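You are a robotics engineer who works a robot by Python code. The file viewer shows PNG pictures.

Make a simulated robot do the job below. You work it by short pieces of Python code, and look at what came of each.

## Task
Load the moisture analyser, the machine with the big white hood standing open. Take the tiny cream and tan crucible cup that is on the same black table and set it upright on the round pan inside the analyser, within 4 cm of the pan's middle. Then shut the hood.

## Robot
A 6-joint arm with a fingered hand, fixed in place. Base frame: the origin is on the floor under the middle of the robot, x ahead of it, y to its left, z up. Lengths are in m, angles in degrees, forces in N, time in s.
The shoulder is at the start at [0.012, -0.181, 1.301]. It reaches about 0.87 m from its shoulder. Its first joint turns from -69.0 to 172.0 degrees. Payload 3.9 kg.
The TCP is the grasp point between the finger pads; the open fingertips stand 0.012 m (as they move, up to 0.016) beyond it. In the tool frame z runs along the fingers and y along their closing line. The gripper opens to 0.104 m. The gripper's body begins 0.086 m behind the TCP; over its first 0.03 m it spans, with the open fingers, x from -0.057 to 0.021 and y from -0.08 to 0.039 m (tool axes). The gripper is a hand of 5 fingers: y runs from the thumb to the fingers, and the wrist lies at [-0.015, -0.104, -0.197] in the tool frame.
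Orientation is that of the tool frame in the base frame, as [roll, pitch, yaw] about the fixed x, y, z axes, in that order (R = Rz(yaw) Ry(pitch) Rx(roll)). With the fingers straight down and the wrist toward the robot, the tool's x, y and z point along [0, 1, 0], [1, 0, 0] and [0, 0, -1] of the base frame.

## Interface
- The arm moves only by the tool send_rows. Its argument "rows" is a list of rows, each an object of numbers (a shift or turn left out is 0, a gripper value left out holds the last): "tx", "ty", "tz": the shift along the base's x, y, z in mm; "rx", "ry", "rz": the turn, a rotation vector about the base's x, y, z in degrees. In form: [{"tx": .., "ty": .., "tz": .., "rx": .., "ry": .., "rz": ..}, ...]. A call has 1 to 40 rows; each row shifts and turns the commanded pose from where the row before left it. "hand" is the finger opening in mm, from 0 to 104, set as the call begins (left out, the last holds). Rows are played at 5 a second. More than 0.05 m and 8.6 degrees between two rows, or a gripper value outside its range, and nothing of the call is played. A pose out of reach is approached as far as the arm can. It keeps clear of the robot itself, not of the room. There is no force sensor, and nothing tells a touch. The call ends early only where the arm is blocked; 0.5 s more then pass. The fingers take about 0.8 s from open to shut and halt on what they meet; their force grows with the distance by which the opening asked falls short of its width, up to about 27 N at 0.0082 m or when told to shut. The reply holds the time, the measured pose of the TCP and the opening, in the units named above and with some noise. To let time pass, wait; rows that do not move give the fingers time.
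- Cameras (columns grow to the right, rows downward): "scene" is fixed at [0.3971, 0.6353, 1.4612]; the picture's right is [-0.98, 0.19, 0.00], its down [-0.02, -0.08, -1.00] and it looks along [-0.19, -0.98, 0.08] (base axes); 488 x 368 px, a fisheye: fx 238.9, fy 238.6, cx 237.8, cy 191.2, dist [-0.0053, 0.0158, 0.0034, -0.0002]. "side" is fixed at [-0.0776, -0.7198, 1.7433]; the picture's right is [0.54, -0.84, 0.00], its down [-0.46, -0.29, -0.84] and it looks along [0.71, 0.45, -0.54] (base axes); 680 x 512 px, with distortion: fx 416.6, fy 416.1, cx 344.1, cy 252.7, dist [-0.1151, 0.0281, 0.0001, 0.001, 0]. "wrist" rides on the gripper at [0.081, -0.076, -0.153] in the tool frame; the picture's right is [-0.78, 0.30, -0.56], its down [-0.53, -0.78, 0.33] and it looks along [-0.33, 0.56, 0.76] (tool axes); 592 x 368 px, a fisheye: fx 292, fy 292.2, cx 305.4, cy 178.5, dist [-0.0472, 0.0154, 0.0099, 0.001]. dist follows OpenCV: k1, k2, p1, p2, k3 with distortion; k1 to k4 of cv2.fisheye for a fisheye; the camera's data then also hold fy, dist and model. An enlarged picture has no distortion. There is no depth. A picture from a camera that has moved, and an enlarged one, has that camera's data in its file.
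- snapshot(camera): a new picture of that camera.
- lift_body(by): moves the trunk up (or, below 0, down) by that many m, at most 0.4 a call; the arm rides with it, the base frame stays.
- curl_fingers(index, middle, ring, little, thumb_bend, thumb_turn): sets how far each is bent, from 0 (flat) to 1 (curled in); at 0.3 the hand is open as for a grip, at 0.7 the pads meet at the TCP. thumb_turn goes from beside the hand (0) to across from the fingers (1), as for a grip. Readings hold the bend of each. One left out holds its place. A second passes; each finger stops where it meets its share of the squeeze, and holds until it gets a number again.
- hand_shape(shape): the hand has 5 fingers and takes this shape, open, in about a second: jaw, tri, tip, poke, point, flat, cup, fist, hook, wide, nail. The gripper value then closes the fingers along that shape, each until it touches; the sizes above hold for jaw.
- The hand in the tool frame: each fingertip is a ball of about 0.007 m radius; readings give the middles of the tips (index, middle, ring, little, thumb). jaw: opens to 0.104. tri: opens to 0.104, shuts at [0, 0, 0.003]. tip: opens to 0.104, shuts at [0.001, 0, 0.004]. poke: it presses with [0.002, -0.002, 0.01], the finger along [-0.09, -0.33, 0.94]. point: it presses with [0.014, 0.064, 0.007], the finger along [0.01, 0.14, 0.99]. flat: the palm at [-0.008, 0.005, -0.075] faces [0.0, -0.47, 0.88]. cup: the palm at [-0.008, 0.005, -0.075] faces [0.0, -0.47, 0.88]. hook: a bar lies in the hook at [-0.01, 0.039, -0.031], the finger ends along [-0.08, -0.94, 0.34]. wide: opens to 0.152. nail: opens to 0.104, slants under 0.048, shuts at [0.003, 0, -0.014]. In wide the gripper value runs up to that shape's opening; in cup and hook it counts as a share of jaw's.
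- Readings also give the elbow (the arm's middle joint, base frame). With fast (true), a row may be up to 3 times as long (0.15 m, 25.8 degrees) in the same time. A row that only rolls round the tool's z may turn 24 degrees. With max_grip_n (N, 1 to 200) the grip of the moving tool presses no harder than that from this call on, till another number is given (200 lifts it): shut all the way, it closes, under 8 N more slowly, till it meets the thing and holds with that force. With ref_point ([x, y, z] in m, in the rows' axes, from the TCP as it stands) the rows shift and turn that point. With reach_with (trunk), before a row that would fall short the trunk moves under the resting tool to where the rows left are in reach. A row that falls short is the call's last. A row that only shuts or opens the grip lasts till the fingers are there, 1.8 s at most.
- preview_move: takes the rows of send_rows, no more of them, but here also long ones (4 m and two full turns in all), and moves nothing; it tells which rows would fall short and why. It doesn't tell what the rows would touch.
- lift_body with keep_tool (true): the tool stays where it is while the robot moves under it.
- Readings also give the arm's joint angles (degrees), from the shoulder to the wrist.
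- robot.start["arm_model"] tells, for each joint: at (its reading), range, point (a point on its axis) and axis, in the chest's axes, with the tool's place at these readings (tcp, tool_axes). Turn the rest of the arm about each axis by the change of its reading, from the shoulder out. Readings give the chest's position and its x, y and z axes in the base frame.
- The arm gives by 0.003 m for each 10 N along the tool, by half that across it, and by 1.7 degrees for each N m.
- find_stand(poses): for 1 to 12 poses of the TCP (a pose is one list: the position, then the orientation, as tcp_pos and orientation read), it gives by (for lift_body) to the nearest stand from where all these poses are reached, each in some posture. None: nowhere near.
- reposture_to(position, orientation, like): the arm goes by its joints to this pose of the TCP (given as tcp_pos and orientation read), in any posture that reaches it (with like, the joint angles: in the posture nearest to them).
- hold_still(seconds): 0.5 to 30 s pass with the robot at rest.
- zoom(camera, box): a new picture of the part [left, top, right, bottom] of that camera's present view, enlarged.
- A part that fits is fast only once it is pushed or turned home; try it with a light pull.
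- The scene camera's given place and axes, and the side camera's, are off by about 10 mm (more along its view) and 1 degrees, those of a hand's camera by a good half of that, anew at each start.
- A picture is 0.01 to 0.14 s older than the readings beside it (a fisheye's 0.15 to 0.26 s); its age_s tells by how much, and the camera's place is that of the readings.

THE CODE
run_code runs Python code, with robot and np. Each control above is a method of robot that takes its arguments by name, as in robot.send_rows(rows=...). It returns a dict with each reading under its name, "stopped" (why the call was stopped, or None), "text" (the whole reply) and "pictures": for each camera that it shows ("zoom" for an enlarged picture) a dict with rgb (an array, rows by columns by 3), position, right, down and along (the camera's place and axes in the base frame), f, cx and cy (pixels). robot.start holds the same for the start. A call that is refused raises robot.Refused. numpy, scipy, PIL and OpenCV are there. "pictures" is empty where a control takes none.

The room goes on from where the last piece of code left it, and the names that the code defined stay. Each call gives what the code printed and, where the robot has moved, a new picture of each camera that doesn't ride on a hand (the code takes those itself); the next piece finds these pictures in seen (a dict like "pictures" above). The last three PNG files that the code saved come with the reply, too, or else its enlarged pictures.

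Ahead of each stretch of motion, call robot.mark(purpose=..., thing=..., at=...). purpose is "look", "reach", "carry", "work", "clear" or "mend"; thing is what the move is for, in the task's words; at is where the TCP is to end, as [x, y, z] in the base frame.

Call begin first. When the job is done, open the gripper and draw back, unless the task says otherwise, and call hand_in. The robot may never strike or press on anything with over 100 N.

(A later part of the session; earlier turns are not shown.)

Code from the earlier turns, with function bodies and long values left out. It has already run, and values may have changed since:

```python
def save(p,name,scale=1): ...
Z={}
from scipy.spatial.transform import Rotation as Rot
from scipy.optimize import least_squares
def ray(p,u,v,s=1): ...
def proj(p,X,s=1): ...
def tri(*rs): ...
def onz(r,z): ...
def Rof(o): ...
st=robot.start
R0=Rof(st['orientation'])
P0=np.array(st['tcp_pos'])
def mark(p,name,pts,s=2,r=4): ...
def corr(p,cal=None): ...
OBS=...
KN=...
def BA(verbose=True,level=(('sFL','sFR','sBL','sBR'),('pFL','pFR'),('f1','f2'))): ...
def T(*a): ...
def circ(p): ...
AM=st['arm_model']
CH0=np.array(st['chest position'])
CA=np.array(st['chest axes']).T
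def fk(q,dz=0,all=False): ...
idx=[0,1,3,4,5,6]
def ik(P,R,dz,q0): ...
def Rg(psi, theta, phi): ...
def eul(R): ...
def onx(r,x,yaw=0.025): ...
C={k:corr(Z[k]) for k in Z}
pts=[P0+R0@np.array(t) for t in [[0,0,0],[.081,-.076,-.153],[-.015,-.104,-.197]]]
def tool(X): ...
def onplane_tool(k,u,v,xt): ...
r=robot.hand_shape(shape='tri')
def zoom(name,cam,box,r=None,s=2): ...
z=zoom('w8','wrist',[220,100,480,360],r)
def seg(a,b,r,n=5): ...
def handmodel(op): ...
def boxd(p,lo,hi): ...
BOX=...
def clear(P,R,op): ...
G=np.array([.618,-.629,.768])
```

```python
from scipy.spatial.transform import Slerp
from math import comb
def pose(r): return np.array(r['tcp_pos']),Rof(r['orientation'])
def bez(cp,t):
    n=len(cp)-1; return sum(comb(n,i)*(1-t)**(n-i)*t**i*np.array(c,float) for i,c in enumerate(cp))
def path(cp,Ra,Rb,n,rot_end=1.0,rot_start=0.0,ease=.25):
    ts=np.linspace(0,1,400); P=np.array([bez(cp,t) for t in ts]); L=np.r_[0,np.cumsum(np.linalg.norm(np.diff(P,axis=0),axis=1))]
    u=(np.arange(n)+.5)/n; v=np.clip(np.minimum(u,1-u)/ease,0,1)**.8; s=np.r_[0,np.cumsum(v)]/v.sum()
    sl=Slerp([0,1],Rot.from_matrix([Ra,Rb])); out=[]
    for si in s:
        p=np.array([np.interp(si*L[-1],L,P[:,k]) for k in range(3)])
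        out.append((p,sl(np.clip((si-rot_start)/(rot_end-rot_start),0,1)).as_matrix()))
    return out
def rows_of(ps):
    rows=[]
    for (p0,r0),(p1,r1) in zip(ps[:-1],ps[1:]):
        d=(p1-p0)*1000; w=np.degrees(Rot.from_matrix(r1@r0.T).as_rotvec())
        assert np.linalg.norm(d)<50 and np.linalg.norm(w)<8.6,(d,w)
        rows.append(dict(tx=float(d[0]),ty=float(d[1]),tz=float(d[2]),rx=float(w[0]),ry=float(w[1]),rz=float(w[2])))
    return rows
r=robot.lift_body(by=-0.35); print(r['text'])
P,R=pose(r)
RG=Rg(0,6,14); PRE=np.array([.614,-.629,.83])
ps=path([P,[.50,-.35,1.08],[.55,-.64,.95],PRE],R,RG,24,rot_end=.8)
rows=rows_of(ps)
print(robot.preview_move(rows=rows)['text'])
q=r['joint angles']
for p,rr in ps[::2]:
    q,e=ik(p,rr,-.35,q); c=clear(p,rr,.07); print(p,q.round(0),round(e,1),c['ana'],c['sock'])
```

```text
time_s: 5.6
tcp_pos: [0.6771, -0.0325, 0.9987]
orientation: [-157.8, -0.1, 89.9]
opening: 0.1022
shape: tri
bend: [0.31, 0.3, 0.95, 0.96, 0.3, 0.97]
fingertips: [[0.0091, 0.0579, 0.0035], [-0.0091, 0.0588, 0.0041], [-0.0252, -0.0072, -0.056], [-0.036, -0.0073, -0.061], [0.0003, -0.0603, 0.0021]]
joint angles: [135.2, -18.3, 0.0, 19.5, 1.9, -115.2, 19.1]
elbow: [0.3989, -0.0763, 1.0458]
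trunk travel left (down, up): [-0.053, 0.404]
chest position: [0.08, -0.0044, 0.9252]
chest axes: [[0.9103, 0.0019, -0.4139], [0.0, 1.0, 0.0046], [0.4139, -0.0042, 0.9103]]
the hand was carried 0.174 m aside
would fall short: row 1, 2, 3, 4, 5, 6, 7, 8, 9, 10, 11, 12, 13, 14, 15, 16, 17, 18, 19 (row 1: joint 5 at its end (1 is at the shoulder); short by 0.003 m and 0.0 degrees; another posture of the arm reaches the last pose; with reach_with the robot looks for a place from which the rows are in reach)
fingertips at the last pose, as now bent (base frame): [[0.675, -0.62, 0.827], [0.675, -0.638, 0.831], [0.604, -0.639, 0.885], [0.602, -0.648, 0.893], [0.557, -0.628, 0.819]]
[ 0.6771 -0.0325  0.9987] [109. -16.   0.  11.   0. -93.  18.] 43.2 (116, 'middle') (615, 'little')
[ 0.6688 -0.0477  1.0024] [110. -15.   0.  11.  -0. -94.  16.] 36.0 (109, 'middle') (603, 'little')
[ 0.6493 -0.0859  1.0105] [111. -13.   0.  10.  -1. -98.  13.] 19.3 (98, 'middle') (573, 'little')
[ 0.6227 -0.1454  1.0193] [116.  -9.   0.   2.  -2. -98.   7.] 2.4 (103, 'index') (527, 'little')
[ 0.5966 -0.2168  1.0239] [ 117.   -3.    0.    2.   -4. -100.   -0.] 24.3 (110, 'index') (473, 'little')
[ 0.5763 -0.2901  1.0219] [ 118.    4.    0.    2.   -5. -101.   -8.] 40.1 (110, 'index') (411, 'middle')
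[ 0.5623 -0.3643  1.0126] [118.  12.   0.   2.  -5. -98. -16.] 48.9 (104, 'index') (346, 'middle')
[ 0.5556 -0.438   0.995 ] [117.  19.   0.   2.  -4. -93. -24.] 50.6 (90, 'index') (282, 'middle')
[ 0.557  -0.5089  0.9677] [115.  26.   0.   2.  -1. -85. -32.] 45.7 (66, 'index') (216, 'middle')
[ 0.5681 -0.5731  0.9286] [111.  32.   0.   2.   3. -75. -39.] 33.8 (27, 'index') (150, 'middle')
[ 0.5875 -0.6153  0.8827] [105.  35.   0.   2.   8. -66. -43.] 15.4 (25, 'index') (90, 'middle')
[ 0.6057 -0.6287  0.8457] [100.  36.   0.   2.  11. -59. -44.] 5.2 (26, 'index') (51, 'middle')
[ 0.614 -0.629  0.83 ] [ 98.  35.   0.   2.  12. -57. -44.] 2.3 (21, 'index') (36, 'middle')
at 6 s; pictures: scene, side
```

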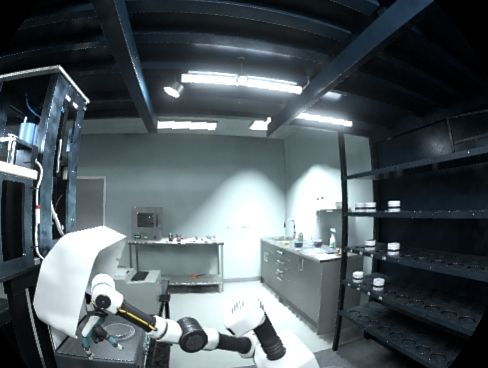

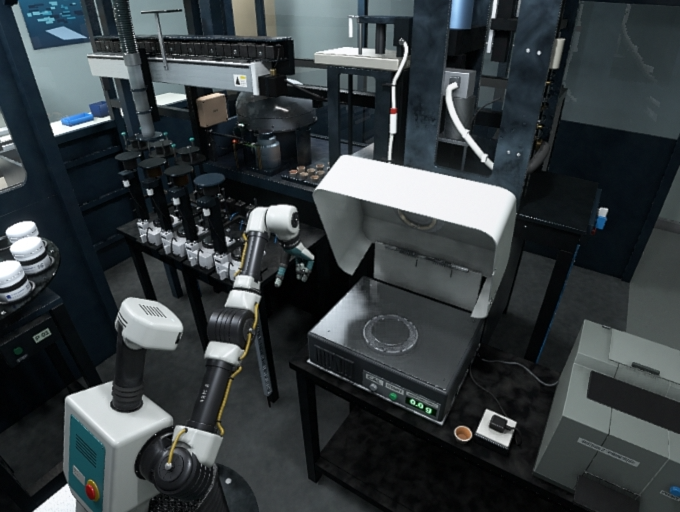

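```python
def setchest(r):
    global CH0,CA
    CH0=np.array(r['chest position']); CA=np.array(r['chest axes']).T
setchest(r); print(fk(r['joint angles'])[0],eul(fk(r['joint angles'])[1]))
for psi,th,ph in[(0,6,14),(5,3,12),(8,3,12),(8,0,12),(10,3,10),(12,3,12)]:
    Rr=Rg(psi,th,ph); q,e=ik(G,Rr,0,[66,36,0,42,19,-66,-34]); print(psi,th,ph,q.round(0),round(e,1),clear(G,Rr,.064))
PAN=np.array([.734,-.347,.9064])
for psi in(-20,-10,0,8):
    Rr=Rg(psi,3,12)
    for h in(.019,.06):
        q,e=ik(PAN+[0,0,h],Rr,0,[100,10,0,42,0,-90,0]); print('pan',psi,h,q.round(0),round(e,1))
for p in[(.6,-.62,.85),(.6,-.6,.95),(.62,-.5,.96),(.68,-.42,.96)]:
    q,e=ik(np.array(p),Rg(8,3,12),0,[100,20,0,42,0,-90,0]); print(p,q.round(0),round(e,1))
```

```text
[ 0.6794 -0.0258  0.9949] [-157.6817    0.1061   89.9872]
0 6 14 [ 66.  58.   0.  78.  47. -80. -17.] 0.0 {'ana': (17, 'palm'), 'sock': (9, 'middle'), 'plug': (13, 'little'), 'table': (4, 'thumb'), 'printer': (147, 'little')}
5 3 12 [ 73.  55.   0.  71.  48. -85. -26.] 0.0 {'ana': (18, 'palm'), 'sock': (9, 'ring'), 'plug': (10, 'little'), 'table': (6, 'thumb'), 'printer': (147, 'little')}
8 3 12 [ 74.  55.   0.  70.  50. -85. -29.] 0.0 {'ana': (18, 'index'), 'sock': (9, 'ring'), 'plug': (10, 'little'), 'table': (6, 'thumb'), 'printer': (149, 'little')}
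8 0 12 [ 78.  52.   0.  66.  45. -89. -32.] 0.0 {'ana': (17, 'index'), 'sock': (9, 'ring'), 'plug': (10, 'little'), 'table': (5, 'index'), 'printer': (149, 'little')}
10 3 10 [ 77.  55.   0.  66.  52. -87. -33.] 0.0 {'ana': (19, 'index'), 'sock': (8, 'ring'), 'plug': (9, 'little'), 'table': (6, 'thumb'), 'printer': (148, 'little')}
12 3 12 [ 76.  55.   0.  68.  53. -86. -34.] 0.0 {'ana': (16, 'index'), 'sock': (9, 'ring'), 'plug': (11, 'little'), 'table': (6, 'thumb'), 'printer': (151, 'little')}
pan -20 0.019 [ 105.    5.    0.   62.  -19. -104.    0.] 0.0
pan -20 0.06 [ 112.    5.    0.   55.  -19. -104.   -0.] 0.0
pan -10 0.019 [ 104.    8.    0.   66.  -11. -105.   -7.] 0.0
pan -10 0.06 [ 111.    7.    0.   59.  -12. -105.   -8.] 0.0
pan 0 0.019 [ 104.   10.    0.   68.   -2. -106.  -14.] 0.0
pan 0 0.06 [ 111.    9.    0.   61.   -3. -106.  -15.] 0.0
pan 8 0.019 [ 104.   12.    0.   69.    5. -107.  -19.] 0.0
pan 8 0.06 [ 111.   11.    0.   62.    4. -107.  -20.] 0.0
(0.6, -0.62, 0.85) [ 86.  55.   0.  71.  47. -97. -29.] 0.0
(0.6, -0.6, 0.95) [ 110.   44.    0.   60.   28. -109.  -36.] 0.0
(0.62, -0.5, 0.96) [ 102.   38.    0.   80.   29. -115.  -22.] 7.5
(0.68, -0.42, 0.96) [ 106.   22.    0.   73.   14. -114.  -22.] 0.0
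at 6 s; pictures: none, as the robot has not moved
```

```python
def path2(cp,ca,n,ease=.25,Ra=None):
    ts=np.linspace(0,1,600); P=np.array([bez(cp,t) for t in ts]); A=np.array([bez(ca,t) for t in ts])
    L=np.r_[0,np.cumsum(np.hypot(np.linalg.norm(np.diff(P,axis=0),axis=1),np.linalg.norm(np.diff(A,axis=0),axis=1)*.004))]
    u=(np.arange(n)+.5)/n; v=np.clip(np.minimum(u,1-u)/ease,0,1)**.8; s=np.r_[0,np.cumsum(v)]/v.sum()
    tt=np.interp(s*L[-1],L,ts)
    out=[(bez(cp,t),Rg(*bez(ca,t))) for t in tt]
    if Ra is not None: out[0]=(out[0][0],Ra)
    return out
def angs(R):
    s=least_squares(lambda a:Rot.from_matrix(Rg(*a)@R.T).as_rotvec(),[0,0,0]); return s.x
AG=np.array([6,3,13.]); RG=Rg(*AG); PRE=np.array([.615,-.629,.825])
P,R=pose(r); a0=angs(R); print(a0)
ps=path2([P,[.60,-.12,.985],[.57,-.42,.99],[.57,-.66,.95],PRE],[a0,[0,22,0],[0,22,4],[4,8,10],AG],24,Ra=R)
rows=rows_of(ps)
print(robot.preview_move(rows=rows)['text'])
q=r['joint angles']
for p,rr in ps[::2]:
    q,e=ik(p,rr,0,q); c=clear(p,rr,.07); pts=fk(q,0,True)[2]; print(p,q.round(0),round(e,1),c['ana'],c['sock'],'elbow',pts[3],'wr',pts[5])
```

```text
[ -0.0592 -22.2     -0.108 ]
would fall short: row 1, 2, 3, 4, 5, 6, 7, 8, 9, 10, 11, 12, 13, 14, 15, 16, 17, 21, 23 (row 1: joint 5 at its end (1 is at the shoulder); short by 0.003 m and 1.0 degrees; another posture of the arm reaches the last pose; with reach_with the robot looks for a place from which the rows are in reach)
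fingertips at the last pose, as now bent (base frame): [[0.675, -0.614, 0.82], [0.677, -0.631, 0.823], [0.609, -0.641, 0.881], [0.609, -0.65, 0.889], [0.558, -0.635, 0.817]]
[ 0.6771 -0.0325  0.9987] [ 136.  -18.    0.   18.    2. -115.   19.] 1.8 (116, 'middle') (615, 'little') elbow [ 0.3995 -0.079   1.051 ] wr [ 0.6576 -0.0471  1.2215]
[ 0.6704 -0.0408  0.9975] [ 136.  -17.    0.   19.    1. -115.   18.] 15.0 (111, 'middle') (608, 'little') elbow [ 0.4002 -0.0802  1.0505] wr [ 0.656  -0.0498  1.2244]
[ 0.6548 -0.0668  0.995 ] [ 136.  -16.    0.   20.   -2. -115.   14.] 45.9 (98, 'middle') (585, 'little') elbow [ 0.403  -0.0873  1.0496] wr [ 0.654  -0.0645  1.2311]
[ 0.6343 -0.1181  0.9917] [ 135.  -12.    0.   23.   -4. -115.    9.] 85.2 (87, 'middle') (540, 'little') elbow [ 0.4106 -0.1099  1.0471] wr [ 0.654  -0.1092  1.2395]
[ 0.6155 -0.1883  0.9878] [  96.  -19.    0.  103.  -33. -115.  -14.] 53.8 (89, 'index') (479, 'little') elbow [ 0.4243 -0.0739  0.8319] wr [ 0.4694 -0.1465  1.1272]
[ 0.6016 -0.2639  0.9828] [  91.   -5.    0.  112.  -19. -115.  -13.] 60.8 (87, 'index') (414, 'little') elbow [ 0.433  -0.1526  0.8033] wr [ 0.4513 -0.2193  1.1042]
[ 0.5916 -0.3416  0.9756] [  86.   39.    0.  118.   47. -115.   18.] 24.8 (81, 'index') (351, 'little') elbow [ 0.3587 -0.3879  0.8101] wr [ 0.4249 -0.3712  1.1176]
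[ 0.5853 -0.4196  0.965 ] [  88.   45.    0.  110.   47. -115.   10.] 2.2 (70, 'index') (283, 'middle') elbow [ 0.3392 -0.4151  0.8277] wr [ 0.4331 -0.4222  1.1283]
[ 0.5829 -0.4966  0.9486] [  85.   56.    0.  100.   54. -106.    2.] 0.0 (53, 'index') (215, 'middle') elbow [ 0.2949 -0.4528  0.8388] wr [ 0.4365 -0.4935  1.1177]
[ 0.5858 -0.5695  0.9219] [  86.   58.    0.   87.   53. -101.  -12.] 0.0 (23, 'index') (148, 'middle') elbow [ 0.2862 -0.4601  0.8468] wr [ 0.4479 -0.5617  1.0979]
[ 0.5961 -0.6197  0.8814] [ 88.  55.   0.  73.  46. -98. -25.] 0.0 (27, 'index') (88, 'middle') elbow [ 0.3005 -0.4515  0.8493] wr [ 0.4693 -0.6068  1.0652]
[ 0.609  -0.6314  0.8419] [ 86.  53.   0.  68.  43. -94. -30.] 0.0 (26, 'index') (46, 'middle') elbow [ 0.3068 -0.4449  0.839 ] wr [ 0.4897 -0.615   1.0304]
[ 0.615 -0.629  0.825] [ 84.  53.   0.  68.  43. -93. -30.] 0.0 (18, 'index') (31, 'middle') elbow [ 0.3067 -0.4426  0.8305] wr [ 0.498  -0.6114  1.0148]
at 6 s; pictures: scene, side
```

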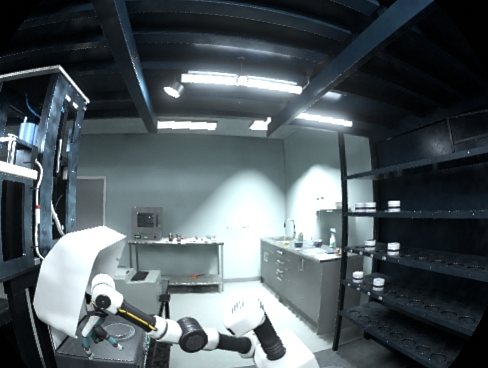

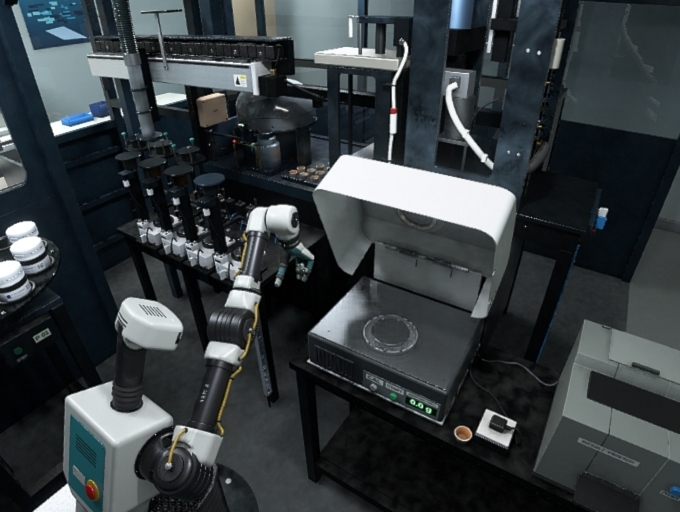

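```python
H=np.array([.958,-.347,1.031]); YAW=np.radians(1.4)
ex=np.array([np.cos(YAW),np.sin(YAW),0]); ey=np.array([-np.sin(YAW),np.cos(YAW),0]); ez=np.array([0,0,1.])
def hoodaxes(ang):
    a=np.radians(ang); return -np.cos(a)*ex+np.sin(a)*ez, np.sin(a)*ex+np.cos(a)*ez
def tohood(p,ang=68.7):
    A,B=hoodaxes(ang); d=p-H; return np.array([d@A,d@ey,d@B])
def fromhood(c,ang=68.7):
    A,B=hoodaxes(ang); return H+c[0]*A+c[1]*ey+c[2]*B
def armspheres(q):
    P_,R_,pts=fk(q,0,True)
    ax5=None
    # J5 centre: on the forearm axis
    q2=np.array(q,float); a=fk(q2,0,True)[2]
    d0=np.array(AM['axis'][4]); 
    j5=(a[5]+fk(q2+[0,0,0,0,180,0,0],0,True)[2][5])/2
    return seg(a[3],j5,.045,6)+seg(j5+(j5-a[5])*.3,a[5],.05,4)
def hoodclear(q,op=.07,ang=68.7):
    P_,R_=fk(q); S=handmodel(op)
    al=[(P_+R_@c,r_,n) for n in S for c,r_ in S[n]]+[(c,r_,'arm') for c,r_ in armspheres(q)]
    return min((round(1000*(boxd(tohood(c,ang),[-.01,-.24,-.138],[.362,.24,.06])-r_)),n) for c,r_,n in al)
def jpath(cq,n,ease=.25):
    ts=np.linspace(0,1,200); F=[fk(bez(cq,t)) for t in ts]
    L=np.r_[0,np.cumsum([np.hypot(np.linalg.norm(b[0]-a[0]),.004*np.degrees(Rot.from_matrix(b[1]@a[1].T).magnitude())) for a,b in zip(F[:-1],F[1:])])]
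    u=(np.arange(n)+.5)/n; v=np.clip(np.minimum(u,1-u)/ease,0,1)**.8; s=np.r_[0,np.cumsum(v)]/v.sum()
    return [bez(cq,t) for t in np.interp(s*L[-1],L,ts)],s
def j2p(qs,s,start,end):
    F=[fk(q) for q in qs]; out=[]
    d0=start[0]-F[0][0]; d1=end[0]-F[-1][0]
    w0=Rot.from_matrix(start[1]@F[0][1].T).as_rotvec(); w1=Rot.from_matrix(end[1]@F[-1][1].T).as_rotvec()
    for (p,R_),t in zip(F,s): out.append((p+d0*(1-t)+d1*t,Rot.from_rotvec(w0*(1-t)+w1*t).as_matrix()@R_))
    return out
qa=np.array(r['joint angles']); qb,_=ik(PRE,RG,0,[84,53,0,68,43,-93,-30])
q1,e1=ik(np.array([.62,-.15,.99]),Rg(0,18,0),0,[100,-10,0,80,-10,-110,0]); print(q1,e1)
q2,e2=ik(np.array([.58,-.66,.95]),Rg(4,10,10),0,qb); print(q2,e2)
for cq in([qa,qb],[qa,np.array([105,0,0,70,5,-104,5.]),q2,qb]):
    qs,s=jpath(cq,24); ps=j2p(qs,s,(P,R),(PRE,RG))
    for q,(p,rr) in list(zip(qs,ps))[::2]:
        c=clear(p,rr,.07); print(p,angs(rr).round(0),q.round(0),c['ana'],c['sock'],hoodclear(q))
    print()
rows=rows_of(ps); print(robot.preview_move(rows=rows)['text'])
```

```text
[  94.7205  -21.8193    0.      107.8885  -29.2692 -115.      -10.1815] 25.327290974754423
[ 111.8011   51.2471    0.       53.4928   33.5449 -100.4931  -38.073 ] 3.736570279287033e-13
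[ 0.6771 -0.0325  0.9987] [ -0. -22.  -0.] [ 135.  -18.    0.   20.    2. -115.   19.] (116, 'middle') (615, 'little') (50, 'arm')
[ 0.6855 -0.0457  0.9929] [  1. -22.  -2.] [ 134.  -17.    0.   21.    3. -115.   18.] (103, 'middle') (600, 'little') (33, 'arm')
[ 0.7042 -0.0795  0.9777] [  3. -21.  -6.] [ 131.  -12.    0.   24.    5. -113.   15.] (71, 'middle') (561, 'little') (5, 'arm')
[ 0.7268 -0.1333  0.9529] [  5. -19. -10.] [ 126.   -6.    0.   28.    9. -111.   10.] (33, 'middle') (501, 'little') (2, 'arm')
[ 0.7441 -0.1991  0.9225] [  6. -16. -13.] [ 121.    2.    0.   33.   14. -109.    5.] (5, 'middle') (429, 'little') (11, 'arm')
[ 0.751  -0.2673  0.8923] [  5. -12. -14.] [ 116.    9.    0.   38.   18. -107.    0.] (-23, 'middle') (356, 'little') (20, 'palm')
[ 0.7476 -0.3367  0.8644] [  5.  -9. -14.] [ 110.   16.    0.   43.   22. -104.   -5.] (-48, 'middle') (282, 'little') (40, 'palm')
[ 0.7341 -0.4058  0.8408] [  4.  -5. -11.] [ 105.   24.    0.   49.   26. -102.  -10.] (-69, 'middle') (210, 'little') (69, 'palm')
[ 0.7111 -0.4732  0.8236] [ 3. -2. -7.] [ 100.   31.    0.   54.   31. -100.  -15.] (-83, 'middle') (142, 'little') (102, 'palm')
[ 0.6799 -0.5371  0.815 ] [ 3.  1. -1.] [ 94.  39.   0.  59.  35. -97. -20.] (-52, 'index') (90, 'little') (137, 'palm')
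[ 0.6477 -0.5876  0.816 ] [4. 3. 6.] [ 89.  46.   0.  64.  39. -95. -25.] (-12, 'index') (58, 'middle') (166, 'middle')
[ 0.6246 -0.6177  0.8215] [ 5.  3. 11.] [ 86.  51.   0.  67.  42. -93. -28.] (10, 'index') (36, 'middle') (183, 'middle')
[ 0.615 -0.629  0.825] [ 6.  3. 13.] [ 84.  53.   0.  68.  43. -93. -30.] (18, 'index') (31, 'middle') (191, 'middle')

[ 0.6771 -0.0325  0.9987] [ -0. -22.  -0.] [ 135.  -18.    0.   20.    2. -115.   19.] (116, 'middle') (615, 'little') (50, 'arm')
[ 0.6887 -0.0422  0.9963] [  1. -20.  -2.] [ 133.  -17.    0.   23.    2. -114.   18.] (109, 'middle') (605, 'little') (37, 'arm')
[ 0.7129 -0.0726  0.9899] [  2. -16.  -5.] [ 128.  -13.    0.   31.    3. -113.   15.] (88, 'middle') (574, 'little') (14, 'arm')
[ 0.7383 -0.1293  0.9793] [  3. -10.  -7.] [ 123.   -7.    0.   39.    5. -110.   10.] (66, 'middle') (519, 'little') (0, 'palm')
[ 0.7533 -0.2021  0.9663] [ 3. -5. -8.] [ 118.    0.    0.   46.    8. -108.    4.] (57, 'middle') (450, 'little') (-6, 'middle')
[ 0.7556 -0.2774  0.9531] [ 3. -1. -7.] [ 115.    8.    0.   51.   12. -106.   -2.] (47, 'middle') (381, 'little') (-1, 'middle')
[ 0.747  -0.3526  0.94  ] [ 3.  2. -4.] [ 112.   16.    0.   55.   16. -104.   -8.] (34, 'thumb') (313, 'little') (14, 'middle')
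[ 0.7287 -0.4261  0.9268] [ 3.  4. -1.] [ 109.   24.    0.   57.   20. -103.  -14.] (20, 'thumb') (249, 'little') (38, 'middle')
[ 0.7014 -0.4967  0.9131] [3. 6. 3.] [ 106.   32.    0.   59.   25. -101.  -20.] (5, 'thumb') (185, 'thumb') (71, 'middle')
[ 0.6662 -0.5631  0.8969] [4. 6. 6.] [102.  40.   0.  61.  31. -99. -26.] (-12, 'thumb') (123, 'thumb') (111, 'middle')
[ 0.6312 -0.6146  0.8753] [ 4.  6. 10.] [ 96.  48.   0.  63.  37. -97. -30.] (22, 'index') (84, 'middle') (154, 'middle')
[ 0.6145 -0.6328  0.8425] [ 5.  4. 13.] [ 88.  52.   0.  67.  42. -94. -31.] (27, 'index') (46, 'middle') (184, 'middle')
[ 0.615 -0.629  0.825] [ 6.  3. 13.] [ 84.  53.   0.  68.  43. -93. -30.] (18, 'index') (31, 'middle') (191, 'middle')

every row is in reach
fingertips at the last pose, as now bent (base frame): [[0.675, -0.614, 0.82], [0.677, -0.631, 0.823], [0.609, -0.641, 0.881], [0.609, -0.65, 0.889], [0.558, -0.635, 0.817]]
at 6 s; pictures: scene, side
```

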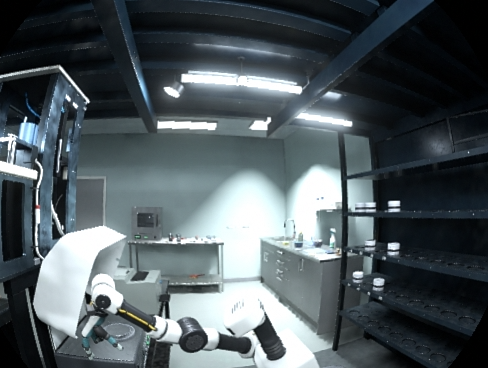

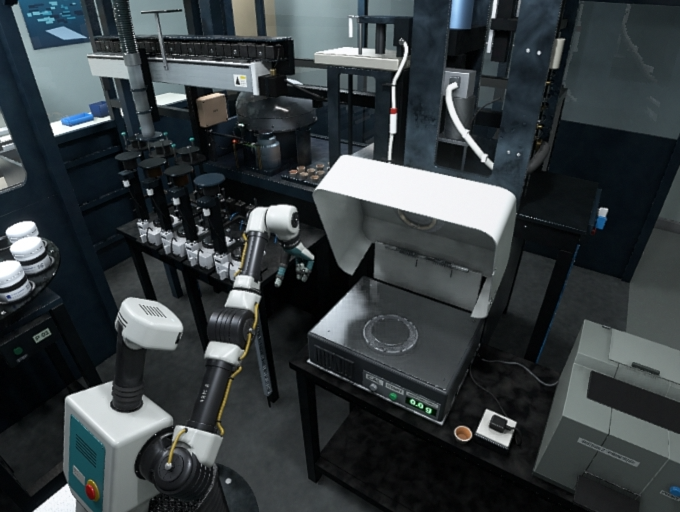

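```python
from scipy.optimize import minimize
HM=handmodel(.075); HC=np.array([c for n in HM for c,_ in HM[n]]); HR=np.array([r_ for n in HM for _,r_ in HM[n]])
def boxdv(p,lo,hi):
    d=np.maximum(np.array(lo)-p,p-np.array(hi)); return np.linalg.norm(np.maximum(d,0),axis=1)+np.minimum(d.max(1),0)
def clr(q,ang=68.7):
    P_,R_=fk(q); A=armspheres(q)
    c=np.r_[P_+HC@R_.T,[a for a,_ in A]]; rr=np.r_[HR,[b for _,b in A]]
    a_,b_=hoodaxes(ang); ch=(c-H)@np.array([a_,ey,b_]).T
    return (boxdv(ch,[-.01,-.24,-.138],[.362,.24,.06])-rr).min(),(boxdv(c,*BOX['ana'])-rr).min(),P_,R_
def unp(x):
    o=[]
    for v in x.reshape(-1,6):
        q=np.zeros(7); q[idx]=v; o.append(q)
    return [qa]+o+[qb]
ts=np.linspace(0,1,21)
def resid(x):
    cq=unp(x); out=[]; F=[]
    for t in ts:
        q=bez(cq,t); h,a,p,rr=clr(q); F.append((p,rr))
        out+=[max(0,.055-h)*30,max(0,min(.05,.018+(1-t)*.2)-a)*30,max(0,(-115+min(4,t*30))-q[5])*.3,max(0,-19-q[1])*.3,max(0,p[1]+.03)*20]
    for a,b in zip(F[:-1],F[1:]):
        out+=list((b[0]-a[0])*4)+list(Rot.from_matrix(b[1]@a[1].T).as_rotvec()*.7)
    return np.array(out)
x0=np.array([[105,-16,85,-10,-112,5],[90,20,100,10,-108,0],[105,55,65,38,-100,-34]],float).ravel()
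sol=least_squares(resid,x0,max_nfev=25,diff_step=1e-3,x_scale=10)
cq=unp(sol.x); print(np.round(cq))
qs,s=jpath(cq,26); ps=j2p(qs,s,(P,R),(PRE,RG))
for q,(p,rr) in list(zip(qs,ps)):
    c=clear(p,rr,.07); print(p,angs(rr).round(0),q.round(0),c['ana'],c['sock'],hoodclear(q))
rows=rows_of(ps); print(robot.preview_move(rows=rows)['text'])
```

```text
[[ 135.  -18.    0.   20.    2. -115.   19.]
 [  49.  -22.    0.  153.  -14. -104.  -22.]
 [ 119.  -21.    0.  116.   -4. -116.   15.]
 [ 102.   67.    0.   83.   40. -107.  -15.]
 [  84.   53.    0.   68.   43.  -93.  -30.]]
[ 0.6771 -0.0325  0.9987] [ -0. -22.  -0.] [ 135.  -18.    0.   20.    2. -115.   19.] (116, 'middle') (615, 'little') (50, 'arm')
[ 0.6806 -0.0313  0.9961] [  1. -21.  -0.] [ 134.  -18.    0.   21.    2. -115.   19.] (116, 'middle') (615, 'little') (50, 'arm')
[ 0.6885 -0.0288  0.9898] [  2. -20.  -1.] [ 131.  -18.    0.   26.    1. -115.   17.] (115, 'middle') (616, 'little') (50, 'arm')
[ 0.6993 -0.0258  0.9802] [  5. -16.  -2.] [ 127.  -19.    0.   33.    0. -114.   15.] (114, 'middle') (617, 'little') (51, 'palm')
[ 0.7105 -0.0241  0.9678] [  8. -11.  -3.] [ 120.  -19.    0.   44.   -1. -113.   12.] (113, 'middle') (617, 'little') (51, 'palm')
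[ 0.7174 -0.0279  0.9551] [11. -4. -4.] [ 112.  -19.    0.   58.   -2. -112.    8.] (105, 'thumb') (610, 'little') (49, 'palm')
[ 0.7142 -0.0428  0.9484] [12.  5. -5.] [ 103.  -19.    0.   74.   -4. -111.    4.] (84, 'thumb') (593, 'little') (50, 'palm')
[ 0.7017 -0.0686  0.9518] [11. 14. -5.] [  97.  -18.    0.   89.   -4. -111.    1.] (62, 'thumb') (569, 'little') (65, 'middle')
[ 0.6874 -0.0988  0.9634] [10. 22. -5.] [  93.  -16.    0.  100.   -4. -110.   -1.] (50, 'thumb') (544, 'little') (65, 'middle')
[ 0.676  -0.1323  0.9802] [ 9. 27. -3.] [  92.  -12.    0.  106.   -2. -110.   -2.] (57, 'thumb') (520, 'little') (73, 'middle')
[ 0.6699 -0.1695  0.9989] [ 8. 31. -0.] [  93.   -7.    0.  109.    1. -110.   -3.] (74, 'thumb') (497, 'little') (76, 'middle')
[ 0.6689 -0.2102  1.0148] [ 8. 33.  3.] [  94.   -1.    0.  109.    4. -110.   -3.] (89, 'thumb') (473, 'little') (74, 'middle')
[ 0.67   -0.2534  1.0254] [ 7. 33.  6.] [  96.    6.    0.  108.    8. -109.   -4.] (99, 'thumb') (440, 'thumb') (70, 'middle')
[ 0.6706 -0.2977  1.0304] [ 7. 31.  9.] [  97.   12.    0.  105.   12. -109.   -5.] (105, 'thumb') (404, 'thumb') (68, 'middle')
[ 0.6692 -0.3424  1.0303] [ 6. 29. 11.] [  98.   19.    0.  102.   16. -108.   -6.] (106, 'thumb') (368, 'thumb') (69, 'middle')
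[ 0.6652 -0.3869  1.0259] [ 5. 27. 12.] [  99.   24.    0.   98.   19. -107.   -8.] (103, 'thumb') (331, 'thumb') (73, 'middle')
[ 0.6586 -0.4306  1.0176] [ 4. 24. 13.] [  99.   30.    0.   95.   23. -106.  -10.] (97, 'thumb') (294, 'thumb') (82, 'middle')
[ 0.6493 -0.473   1.0058] [ 3. 21. 14.] [  98.   35.    0.   91.   26. -105.  -12.] (87, 'thumb') (258, 'thumb') (94, 'middle')
[ 0.6378 -0.5138  0.9905] [ 2. 19. 14.] [  97.   40.    0.   87.   30. -104.  -14.] (76, 'thumb') (223, 'thumb') (109, 'middle')
[ 0.6248 -0.5525  0.9711] [ 1. 16. 14.] [  96.   45.    0.   84.   33. -102.  -16.] (64, 'thumb') (190, 'thumb') (127, 'middle')
[ 0.6116 -0.5879  0.9466] [ 1. 13. 14.] [  94.   50.    0.   80.   36. -101.  -19.] (50, 'index') (158, 'thumb') (148, 'middle')
[ 0.6027 -0.6141  0.9189] [ 1. 10. 14.] [ 92.  53.   0.  76.  39. -99. -22.] (38, 'index') (128, 'middle') (166, 'middle')
[ 0.6003 -0.6292  0.8896] [ 2.  7. 14.] [ 89.  54.   0.  73.  41. -97. -25.] (40, 'index') (94, 'middle') (180, 'middle')
[ 0.6035 -0.6338  0.8632] [ 4.  5. 14.] [ 87.  54.   0.  71.  42. -95. -27.] (34, 'index') (66, 'middle') (186, 'middle')
[ 0.6087 -0.6328  0.8432] [ 5.  4. 13.] [ 86.  54.   0.  70.  43. -94. -29.] (27, 'index') (47, 'middle') (189, 'middle')
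[ 0.6131 -0.6304  0.8303] [ 6.  3. 13.] [ 85.  53.   0.  69.  43. -93. -30.] (21, 'index') (35, 'middle') (190, 'middle')
[ 0.615 -0.629  0.825] [ 6.  3. 13.] [ 84.  53.   0.  68.  43. -93. -30.] (18, 'index') (31, 'middle') (191, 'middle')
Traceback (most recent call last):
  File "code16", line 31, in <module>
    rows=rows_of(ps); print(robot.preview_move(rows=rows)['text'])
  File "code12", line 19, in rows_of
    assert np.linalg.norm(d)<50 and np.linalg.norm(w)<8.6,(d,w)
           ^^^^^^^^^^^^^^^^^^^^^^^^^^^^^^^^^^^^^^^^^^^^^^
AssertionError: (array([ -3.2169, -14.8866,  -6.7751]), array([ 2.5968, -8.7964,  1.1877]))
at 6 s; pictures: none, as the robot has not moved
```

```python
qs,s=jpath(cq,30,ease=.2); ps=j2p(qs,s,(P,R),(PRE,RG)); rows=rows_of(ps)
pv=robot.preview_move(rows=rows)['text']; print(pv)
if pv.startswith('every row'):
    robot.mark(purpose='reach',thing='crucible cup',at=[0.618,-0.629,0.768])
    r=robot.send_rows(rows=rows,hand=66); print(r['text'])
    P,R=pose(r); print(angs(R))
    w=robot.snapshot(camera='wrist')['pictures']['wrist']; w['cam']='wrist'; w['Rt']=R; Z['w9']=w; C['w9']=corr(w)
    u,v=proj(C['w9'],[.618,-.629,.776]); print(u,v)
    mark(C['w9'],'w9.png',[[.618,-.629,.776]])
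    zoom('w10','wrist',[u-70,v-90,u+110,v+90],r)
    zoom('c10','scene',[130,285,185,340])
```

```text
every row is in reach
fingertips at the last pose, as now bent (base frame): [[0.674, -0.614, 0.82], [0.677, -0.632, 0.823], [0.609, -0.641, 0.881], [0.608, -0.65, 0.889], [0.558, -0.635, 0.817]]
time_s: 12.4
tcp_pos: [0.6163, -0.6296, 0.8229]
orientation: [177.3, 13.0, 95.2]
opening: 0.0651
shape: tri
bend: [0.45, 0.45, 0.95, 0.96, 0.45, 0.99]
fingertips: [[0.0094, 0.0403, 0.0035], [-0.009, 0.0402, 0.0041], [-0.0252, -0.0072, -0.056], [-0.0367, -0.0074, -0.062], [0.0, -0.0403, 0.0028]]
joint angles: [83.7, 51.8, 0.0, 69.6, 42.1, -93.1, -29.0]
elbow: [0.3091, -0.4395, 0.8298]
joints allow a turn about the tool's z of: [130.0, -30.0]
trunk travel left (down, up): [-0.053, 0.404]
chest position: [0.0793, -0.0053, 0.9251]
chest axes: [[0.9103, 0.0026, -0.4139], [0.0, 1.0, 0.0061], [0.4139, -0.0056, 0.9103]]
[ 5.8078  2.6307 13.014 ]
262.68517997691697 234.41721780806623
at 12 s; pictures: scene, side, w9.png, w10.png, c10.png
```

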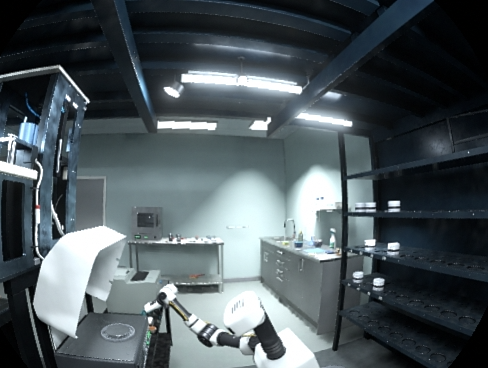

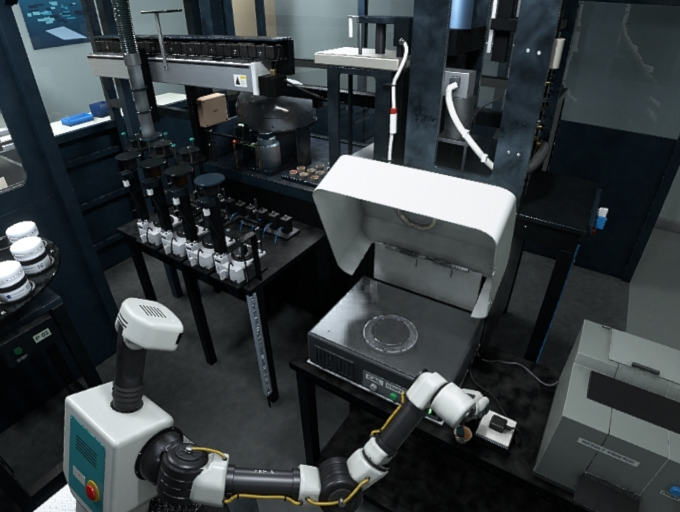

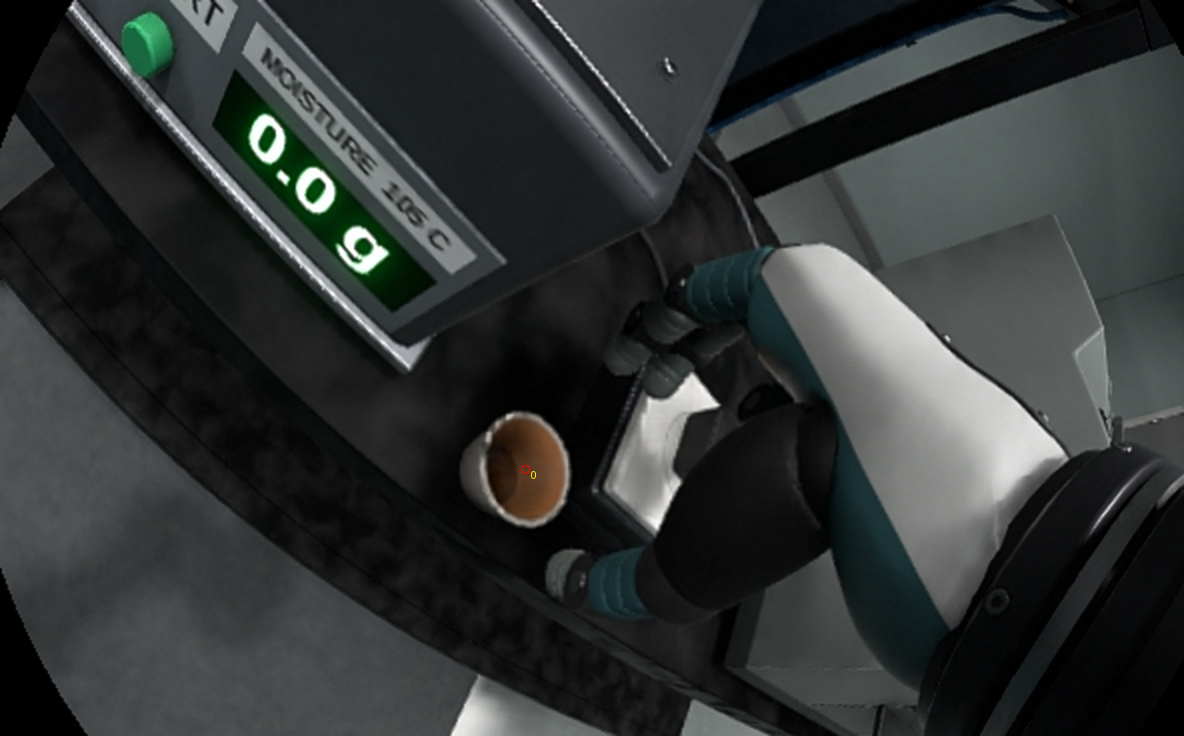

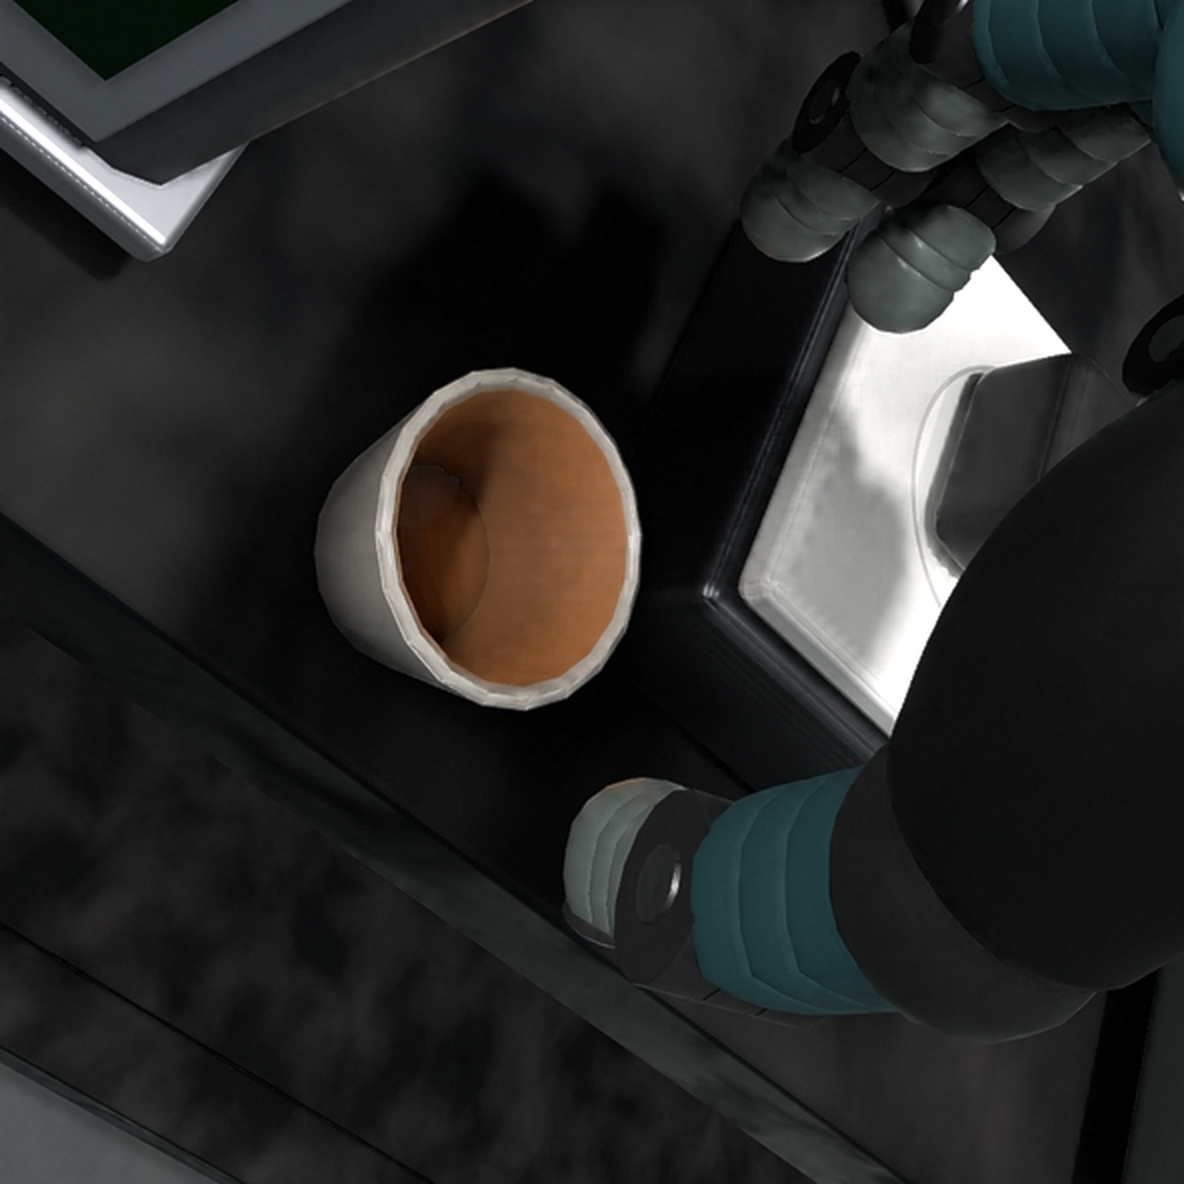

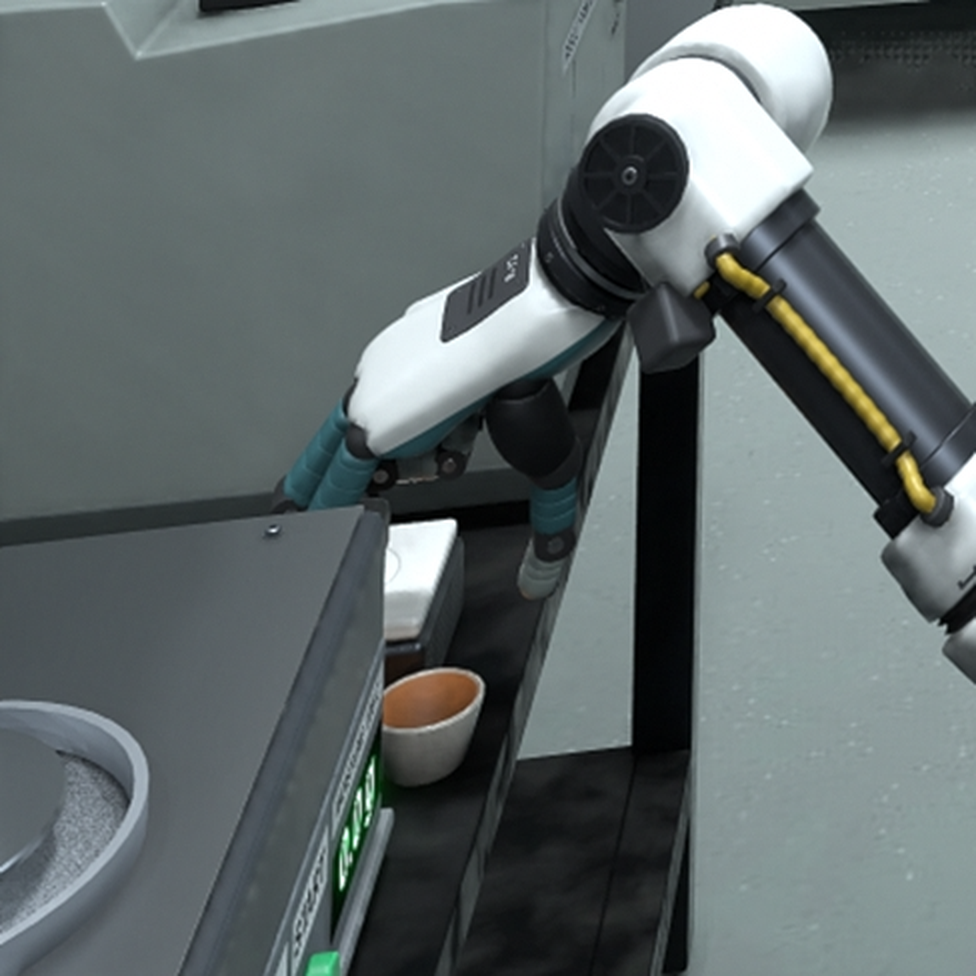

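```python
tips=[P+R@np.array(t) for t in r['fingertips']]
OBS['sFR'].append(('w9',669,68,2,3)); OBS['pFR'].append(('w9',671,167,2,4))
rimw=[(376,520),(387,452),(425,398),(472,372),(515,367),(556,381),(596,417),(626,470),(641,540),(630,615),(604,668),(568,699),(527,711),(482,706),(440,685),(405,642),(382,582)]
c,rad=circ(np.array([onz(ray(C['w10'],u,v,2),.7755) for u,v in rimw])); print(c,rad)
uv=proj(C['w10'],[*c,.7755],2); print(uv)
OBS['cup']=[('s7',421,546,2,3),('c5',474,651,2,4),('w10',uv[0],uv[1],2,6)]
OBS['sockFL']=[('s7',617,528,2,5),('c5',460,548,2,5),('w10',752,590,2,8)]
KN+= [(tips[4],'c10',536,581,2,3),(tips[0],'w10',792,212,2,10),(tips[1],'w10',901,281,2,10)]
PT=BA(); C={k:corr(Z[k]) for k in Z}
zr=PT['cup'][2]
print('rim',circ(np.array([onz(ray(C['w10'],u,v,2),zr) for u,v in rimw])))
for z in(.744,.747,.75,.753):
    print(z,circ(np.array([onz(ray(C['w10'],u,v,2),z) for u,v in [(340,478),(320,515),(314,555),(322,597),(345,634)]])), circ(np.array([onz(ray(C['s7'],u,v,2),z) for u,v in[(330,655),(365,688),(410,704),(445,701),(470,687)]])))
print('base corner bottom',T(('s7',110,425),('w10',148,262)))
cc=PT['cup']
ring=lambda z,rr:[np.array([cc[0]+rr*np.cos(a),cc[1]+rr*np.sin(a),z]) for a in np.linspace(0,2*np.pi,12,endpoint=False)]
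mark(C['w10'],'w10m.png',ring(zr,.0225)+ring(.749,.0155)+tips)
```

```text
[ 0.6186 -0.6302] 0.022517747214158446
[517.5512 534.7449]
cost 9.669196966761636
side [ 5.1072  4.4516 -0.9771] [0.3705 0.1699 0.1134]
scene [-6.1575 -3.3682 -1.4617] [ 0.2762 -0.203  -0.6658]
wrist [ 0.4525 -1.4711 -1.7587] [ 0.3701 -0.0709  0.1716]
sFL [ 0.6519 -0.187   0.8934]
sFR [ 0.6599 -0.5419  0.8937]
sBL [ 0.9094 -0.181   0.8934]
sBR [ 0.917  -0.536   0.8935]
pFL [ 0.6209 -0.1435  0.891 ]
pFR [ 0.632  -0.5574  0.8911]
bFL [ 0.6096 -0.1303  0.7667]
pan [ 0.732  -0.3486  0.9074]
cup [ 0.6177 -0.6293  0.7767]
hLB [ 0.8342 -0.1536  0.9705]
f1 [ 1.0005 -0.5177  1.3934]
f2 [ 1.0007 -0.5426  1.3923]
red [ 0.988  -0.1923  1.4538]
g1 [ 1.0024 -0.5186  1.6371]
g2 [ 1.0018 -0.5437  1.6343]
knob [ 1.0128 -0.1928  1.6317]
sockFL [ 0.6278 -0.6586  0.7924]
rim (array([ 0.6183, -0.6292]), np.float64(0.022401347204734794))
0.744 (array([ 0.6221, -0.633 ]), np.float64(0.01526371760703174)) (array([ 0.6236, -0.6287]), np.float64(0.015440399679838132))
0.747 (array([ 0.6207, -0.6314]), np.float64(0.015041691703950078)) (array([ 0.6215, -0.6289]), np.float64(0.015394000665503572))
0.75 (array([ 0.6192, -0.6299]), np.float64(0.01481966580087121)) (array([ 0.6194, -0.6292]), np.float64(0.015347601651181094))
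0.753 (array([ 0.6177, -0.6283]), np.float64(0.014597639897831392)) (array([ 0.6173, -0.6294]), np.float64(0.015301202636838157))
base corner bottom (array([ 0.6195, -0.5717,  0.7646]), [0.0004, 0.0004])
at 12 s; pictures: w10m.png
```

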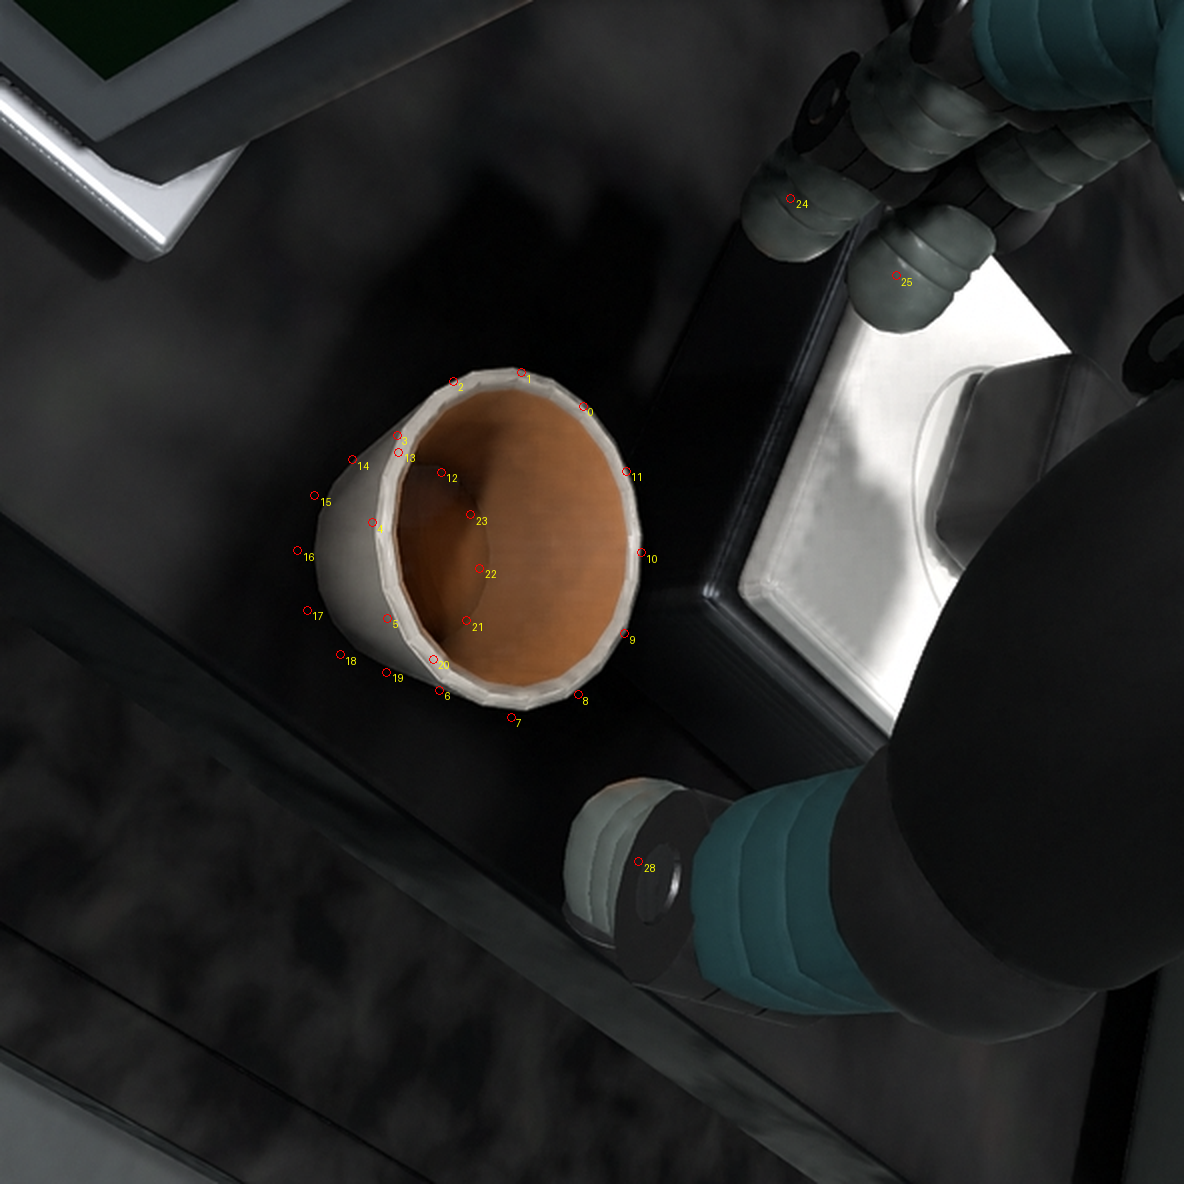

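```python
G=np.array([.6175,-.6284,.7685])
ps=path([P,(P+G)/2+[.0005,.0005,0],G],R,RG,6,ease=.45); rows=rows_of(ps)
robot.mark(purpose='reach',thing='crucible cup',at=G.tolist())
r=robot.send_rows(rows=rows); print(r['text'])
P,R=pose(r); print(angs(R))
z=zoom('w11','wrist',[220,130,400,320],r)
tips=[P+R@np.array(t) for t in r['fingertips']]; print(np.array(tips))
mark(C['w11'],'w11.png',ring(zr,.0225)+tips)
zoom('c11','scene',[138,305,172,339]);
```

```text
time_s: 14.0
tcp_pos: [0.6187, -0.6267, 0.7665]
orientation: [176.9, 13.1, 95.2]
opening: 0.0651
shape: tri
bend: [0.45, 0.45, 0.95, 0.96, 0.45, 0.99]
fingertips: [[0.0094, 0.0403, 0.0035], [-0.009, 0.0402, 0.0041], [-0.0252, -0.0072, -0.056], [-0.0367, -0.0074, -0.062], [0.0, -0.0403, 0.0028]]
joint angles: [71.1, 55.0, 0.0, 74.4, 48.2, -84.7, -24.9]
elbow: [0.2753, -0.4545, 0.7985]
joints allow a turn about the tool's z of: [140.0, -30.0]
trunk travel left (down, up): [-0.053, 0.404]
chest position: [0.0793, -0.0053, 0.9251]
chest axes: [[0.9104, 0.0026, -0.4138], [0.0, 1.0, 0.0062], [0.4138, -0.0056, 0.9103]]
[ 5.9033  3.0192 13.1185]
[[ 0.6582 -0.6142  0.7631]
 [ 0.6597 -0.6322  0.7667]
 [ 0.6096 -0.6395  0.8263]
 [ 0.61   -0.6494  0.8347]
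 [ 0.5789 -0.6315  0.7617]]
at 14 s; pictures: scene, side, w11.png, c11.png
```

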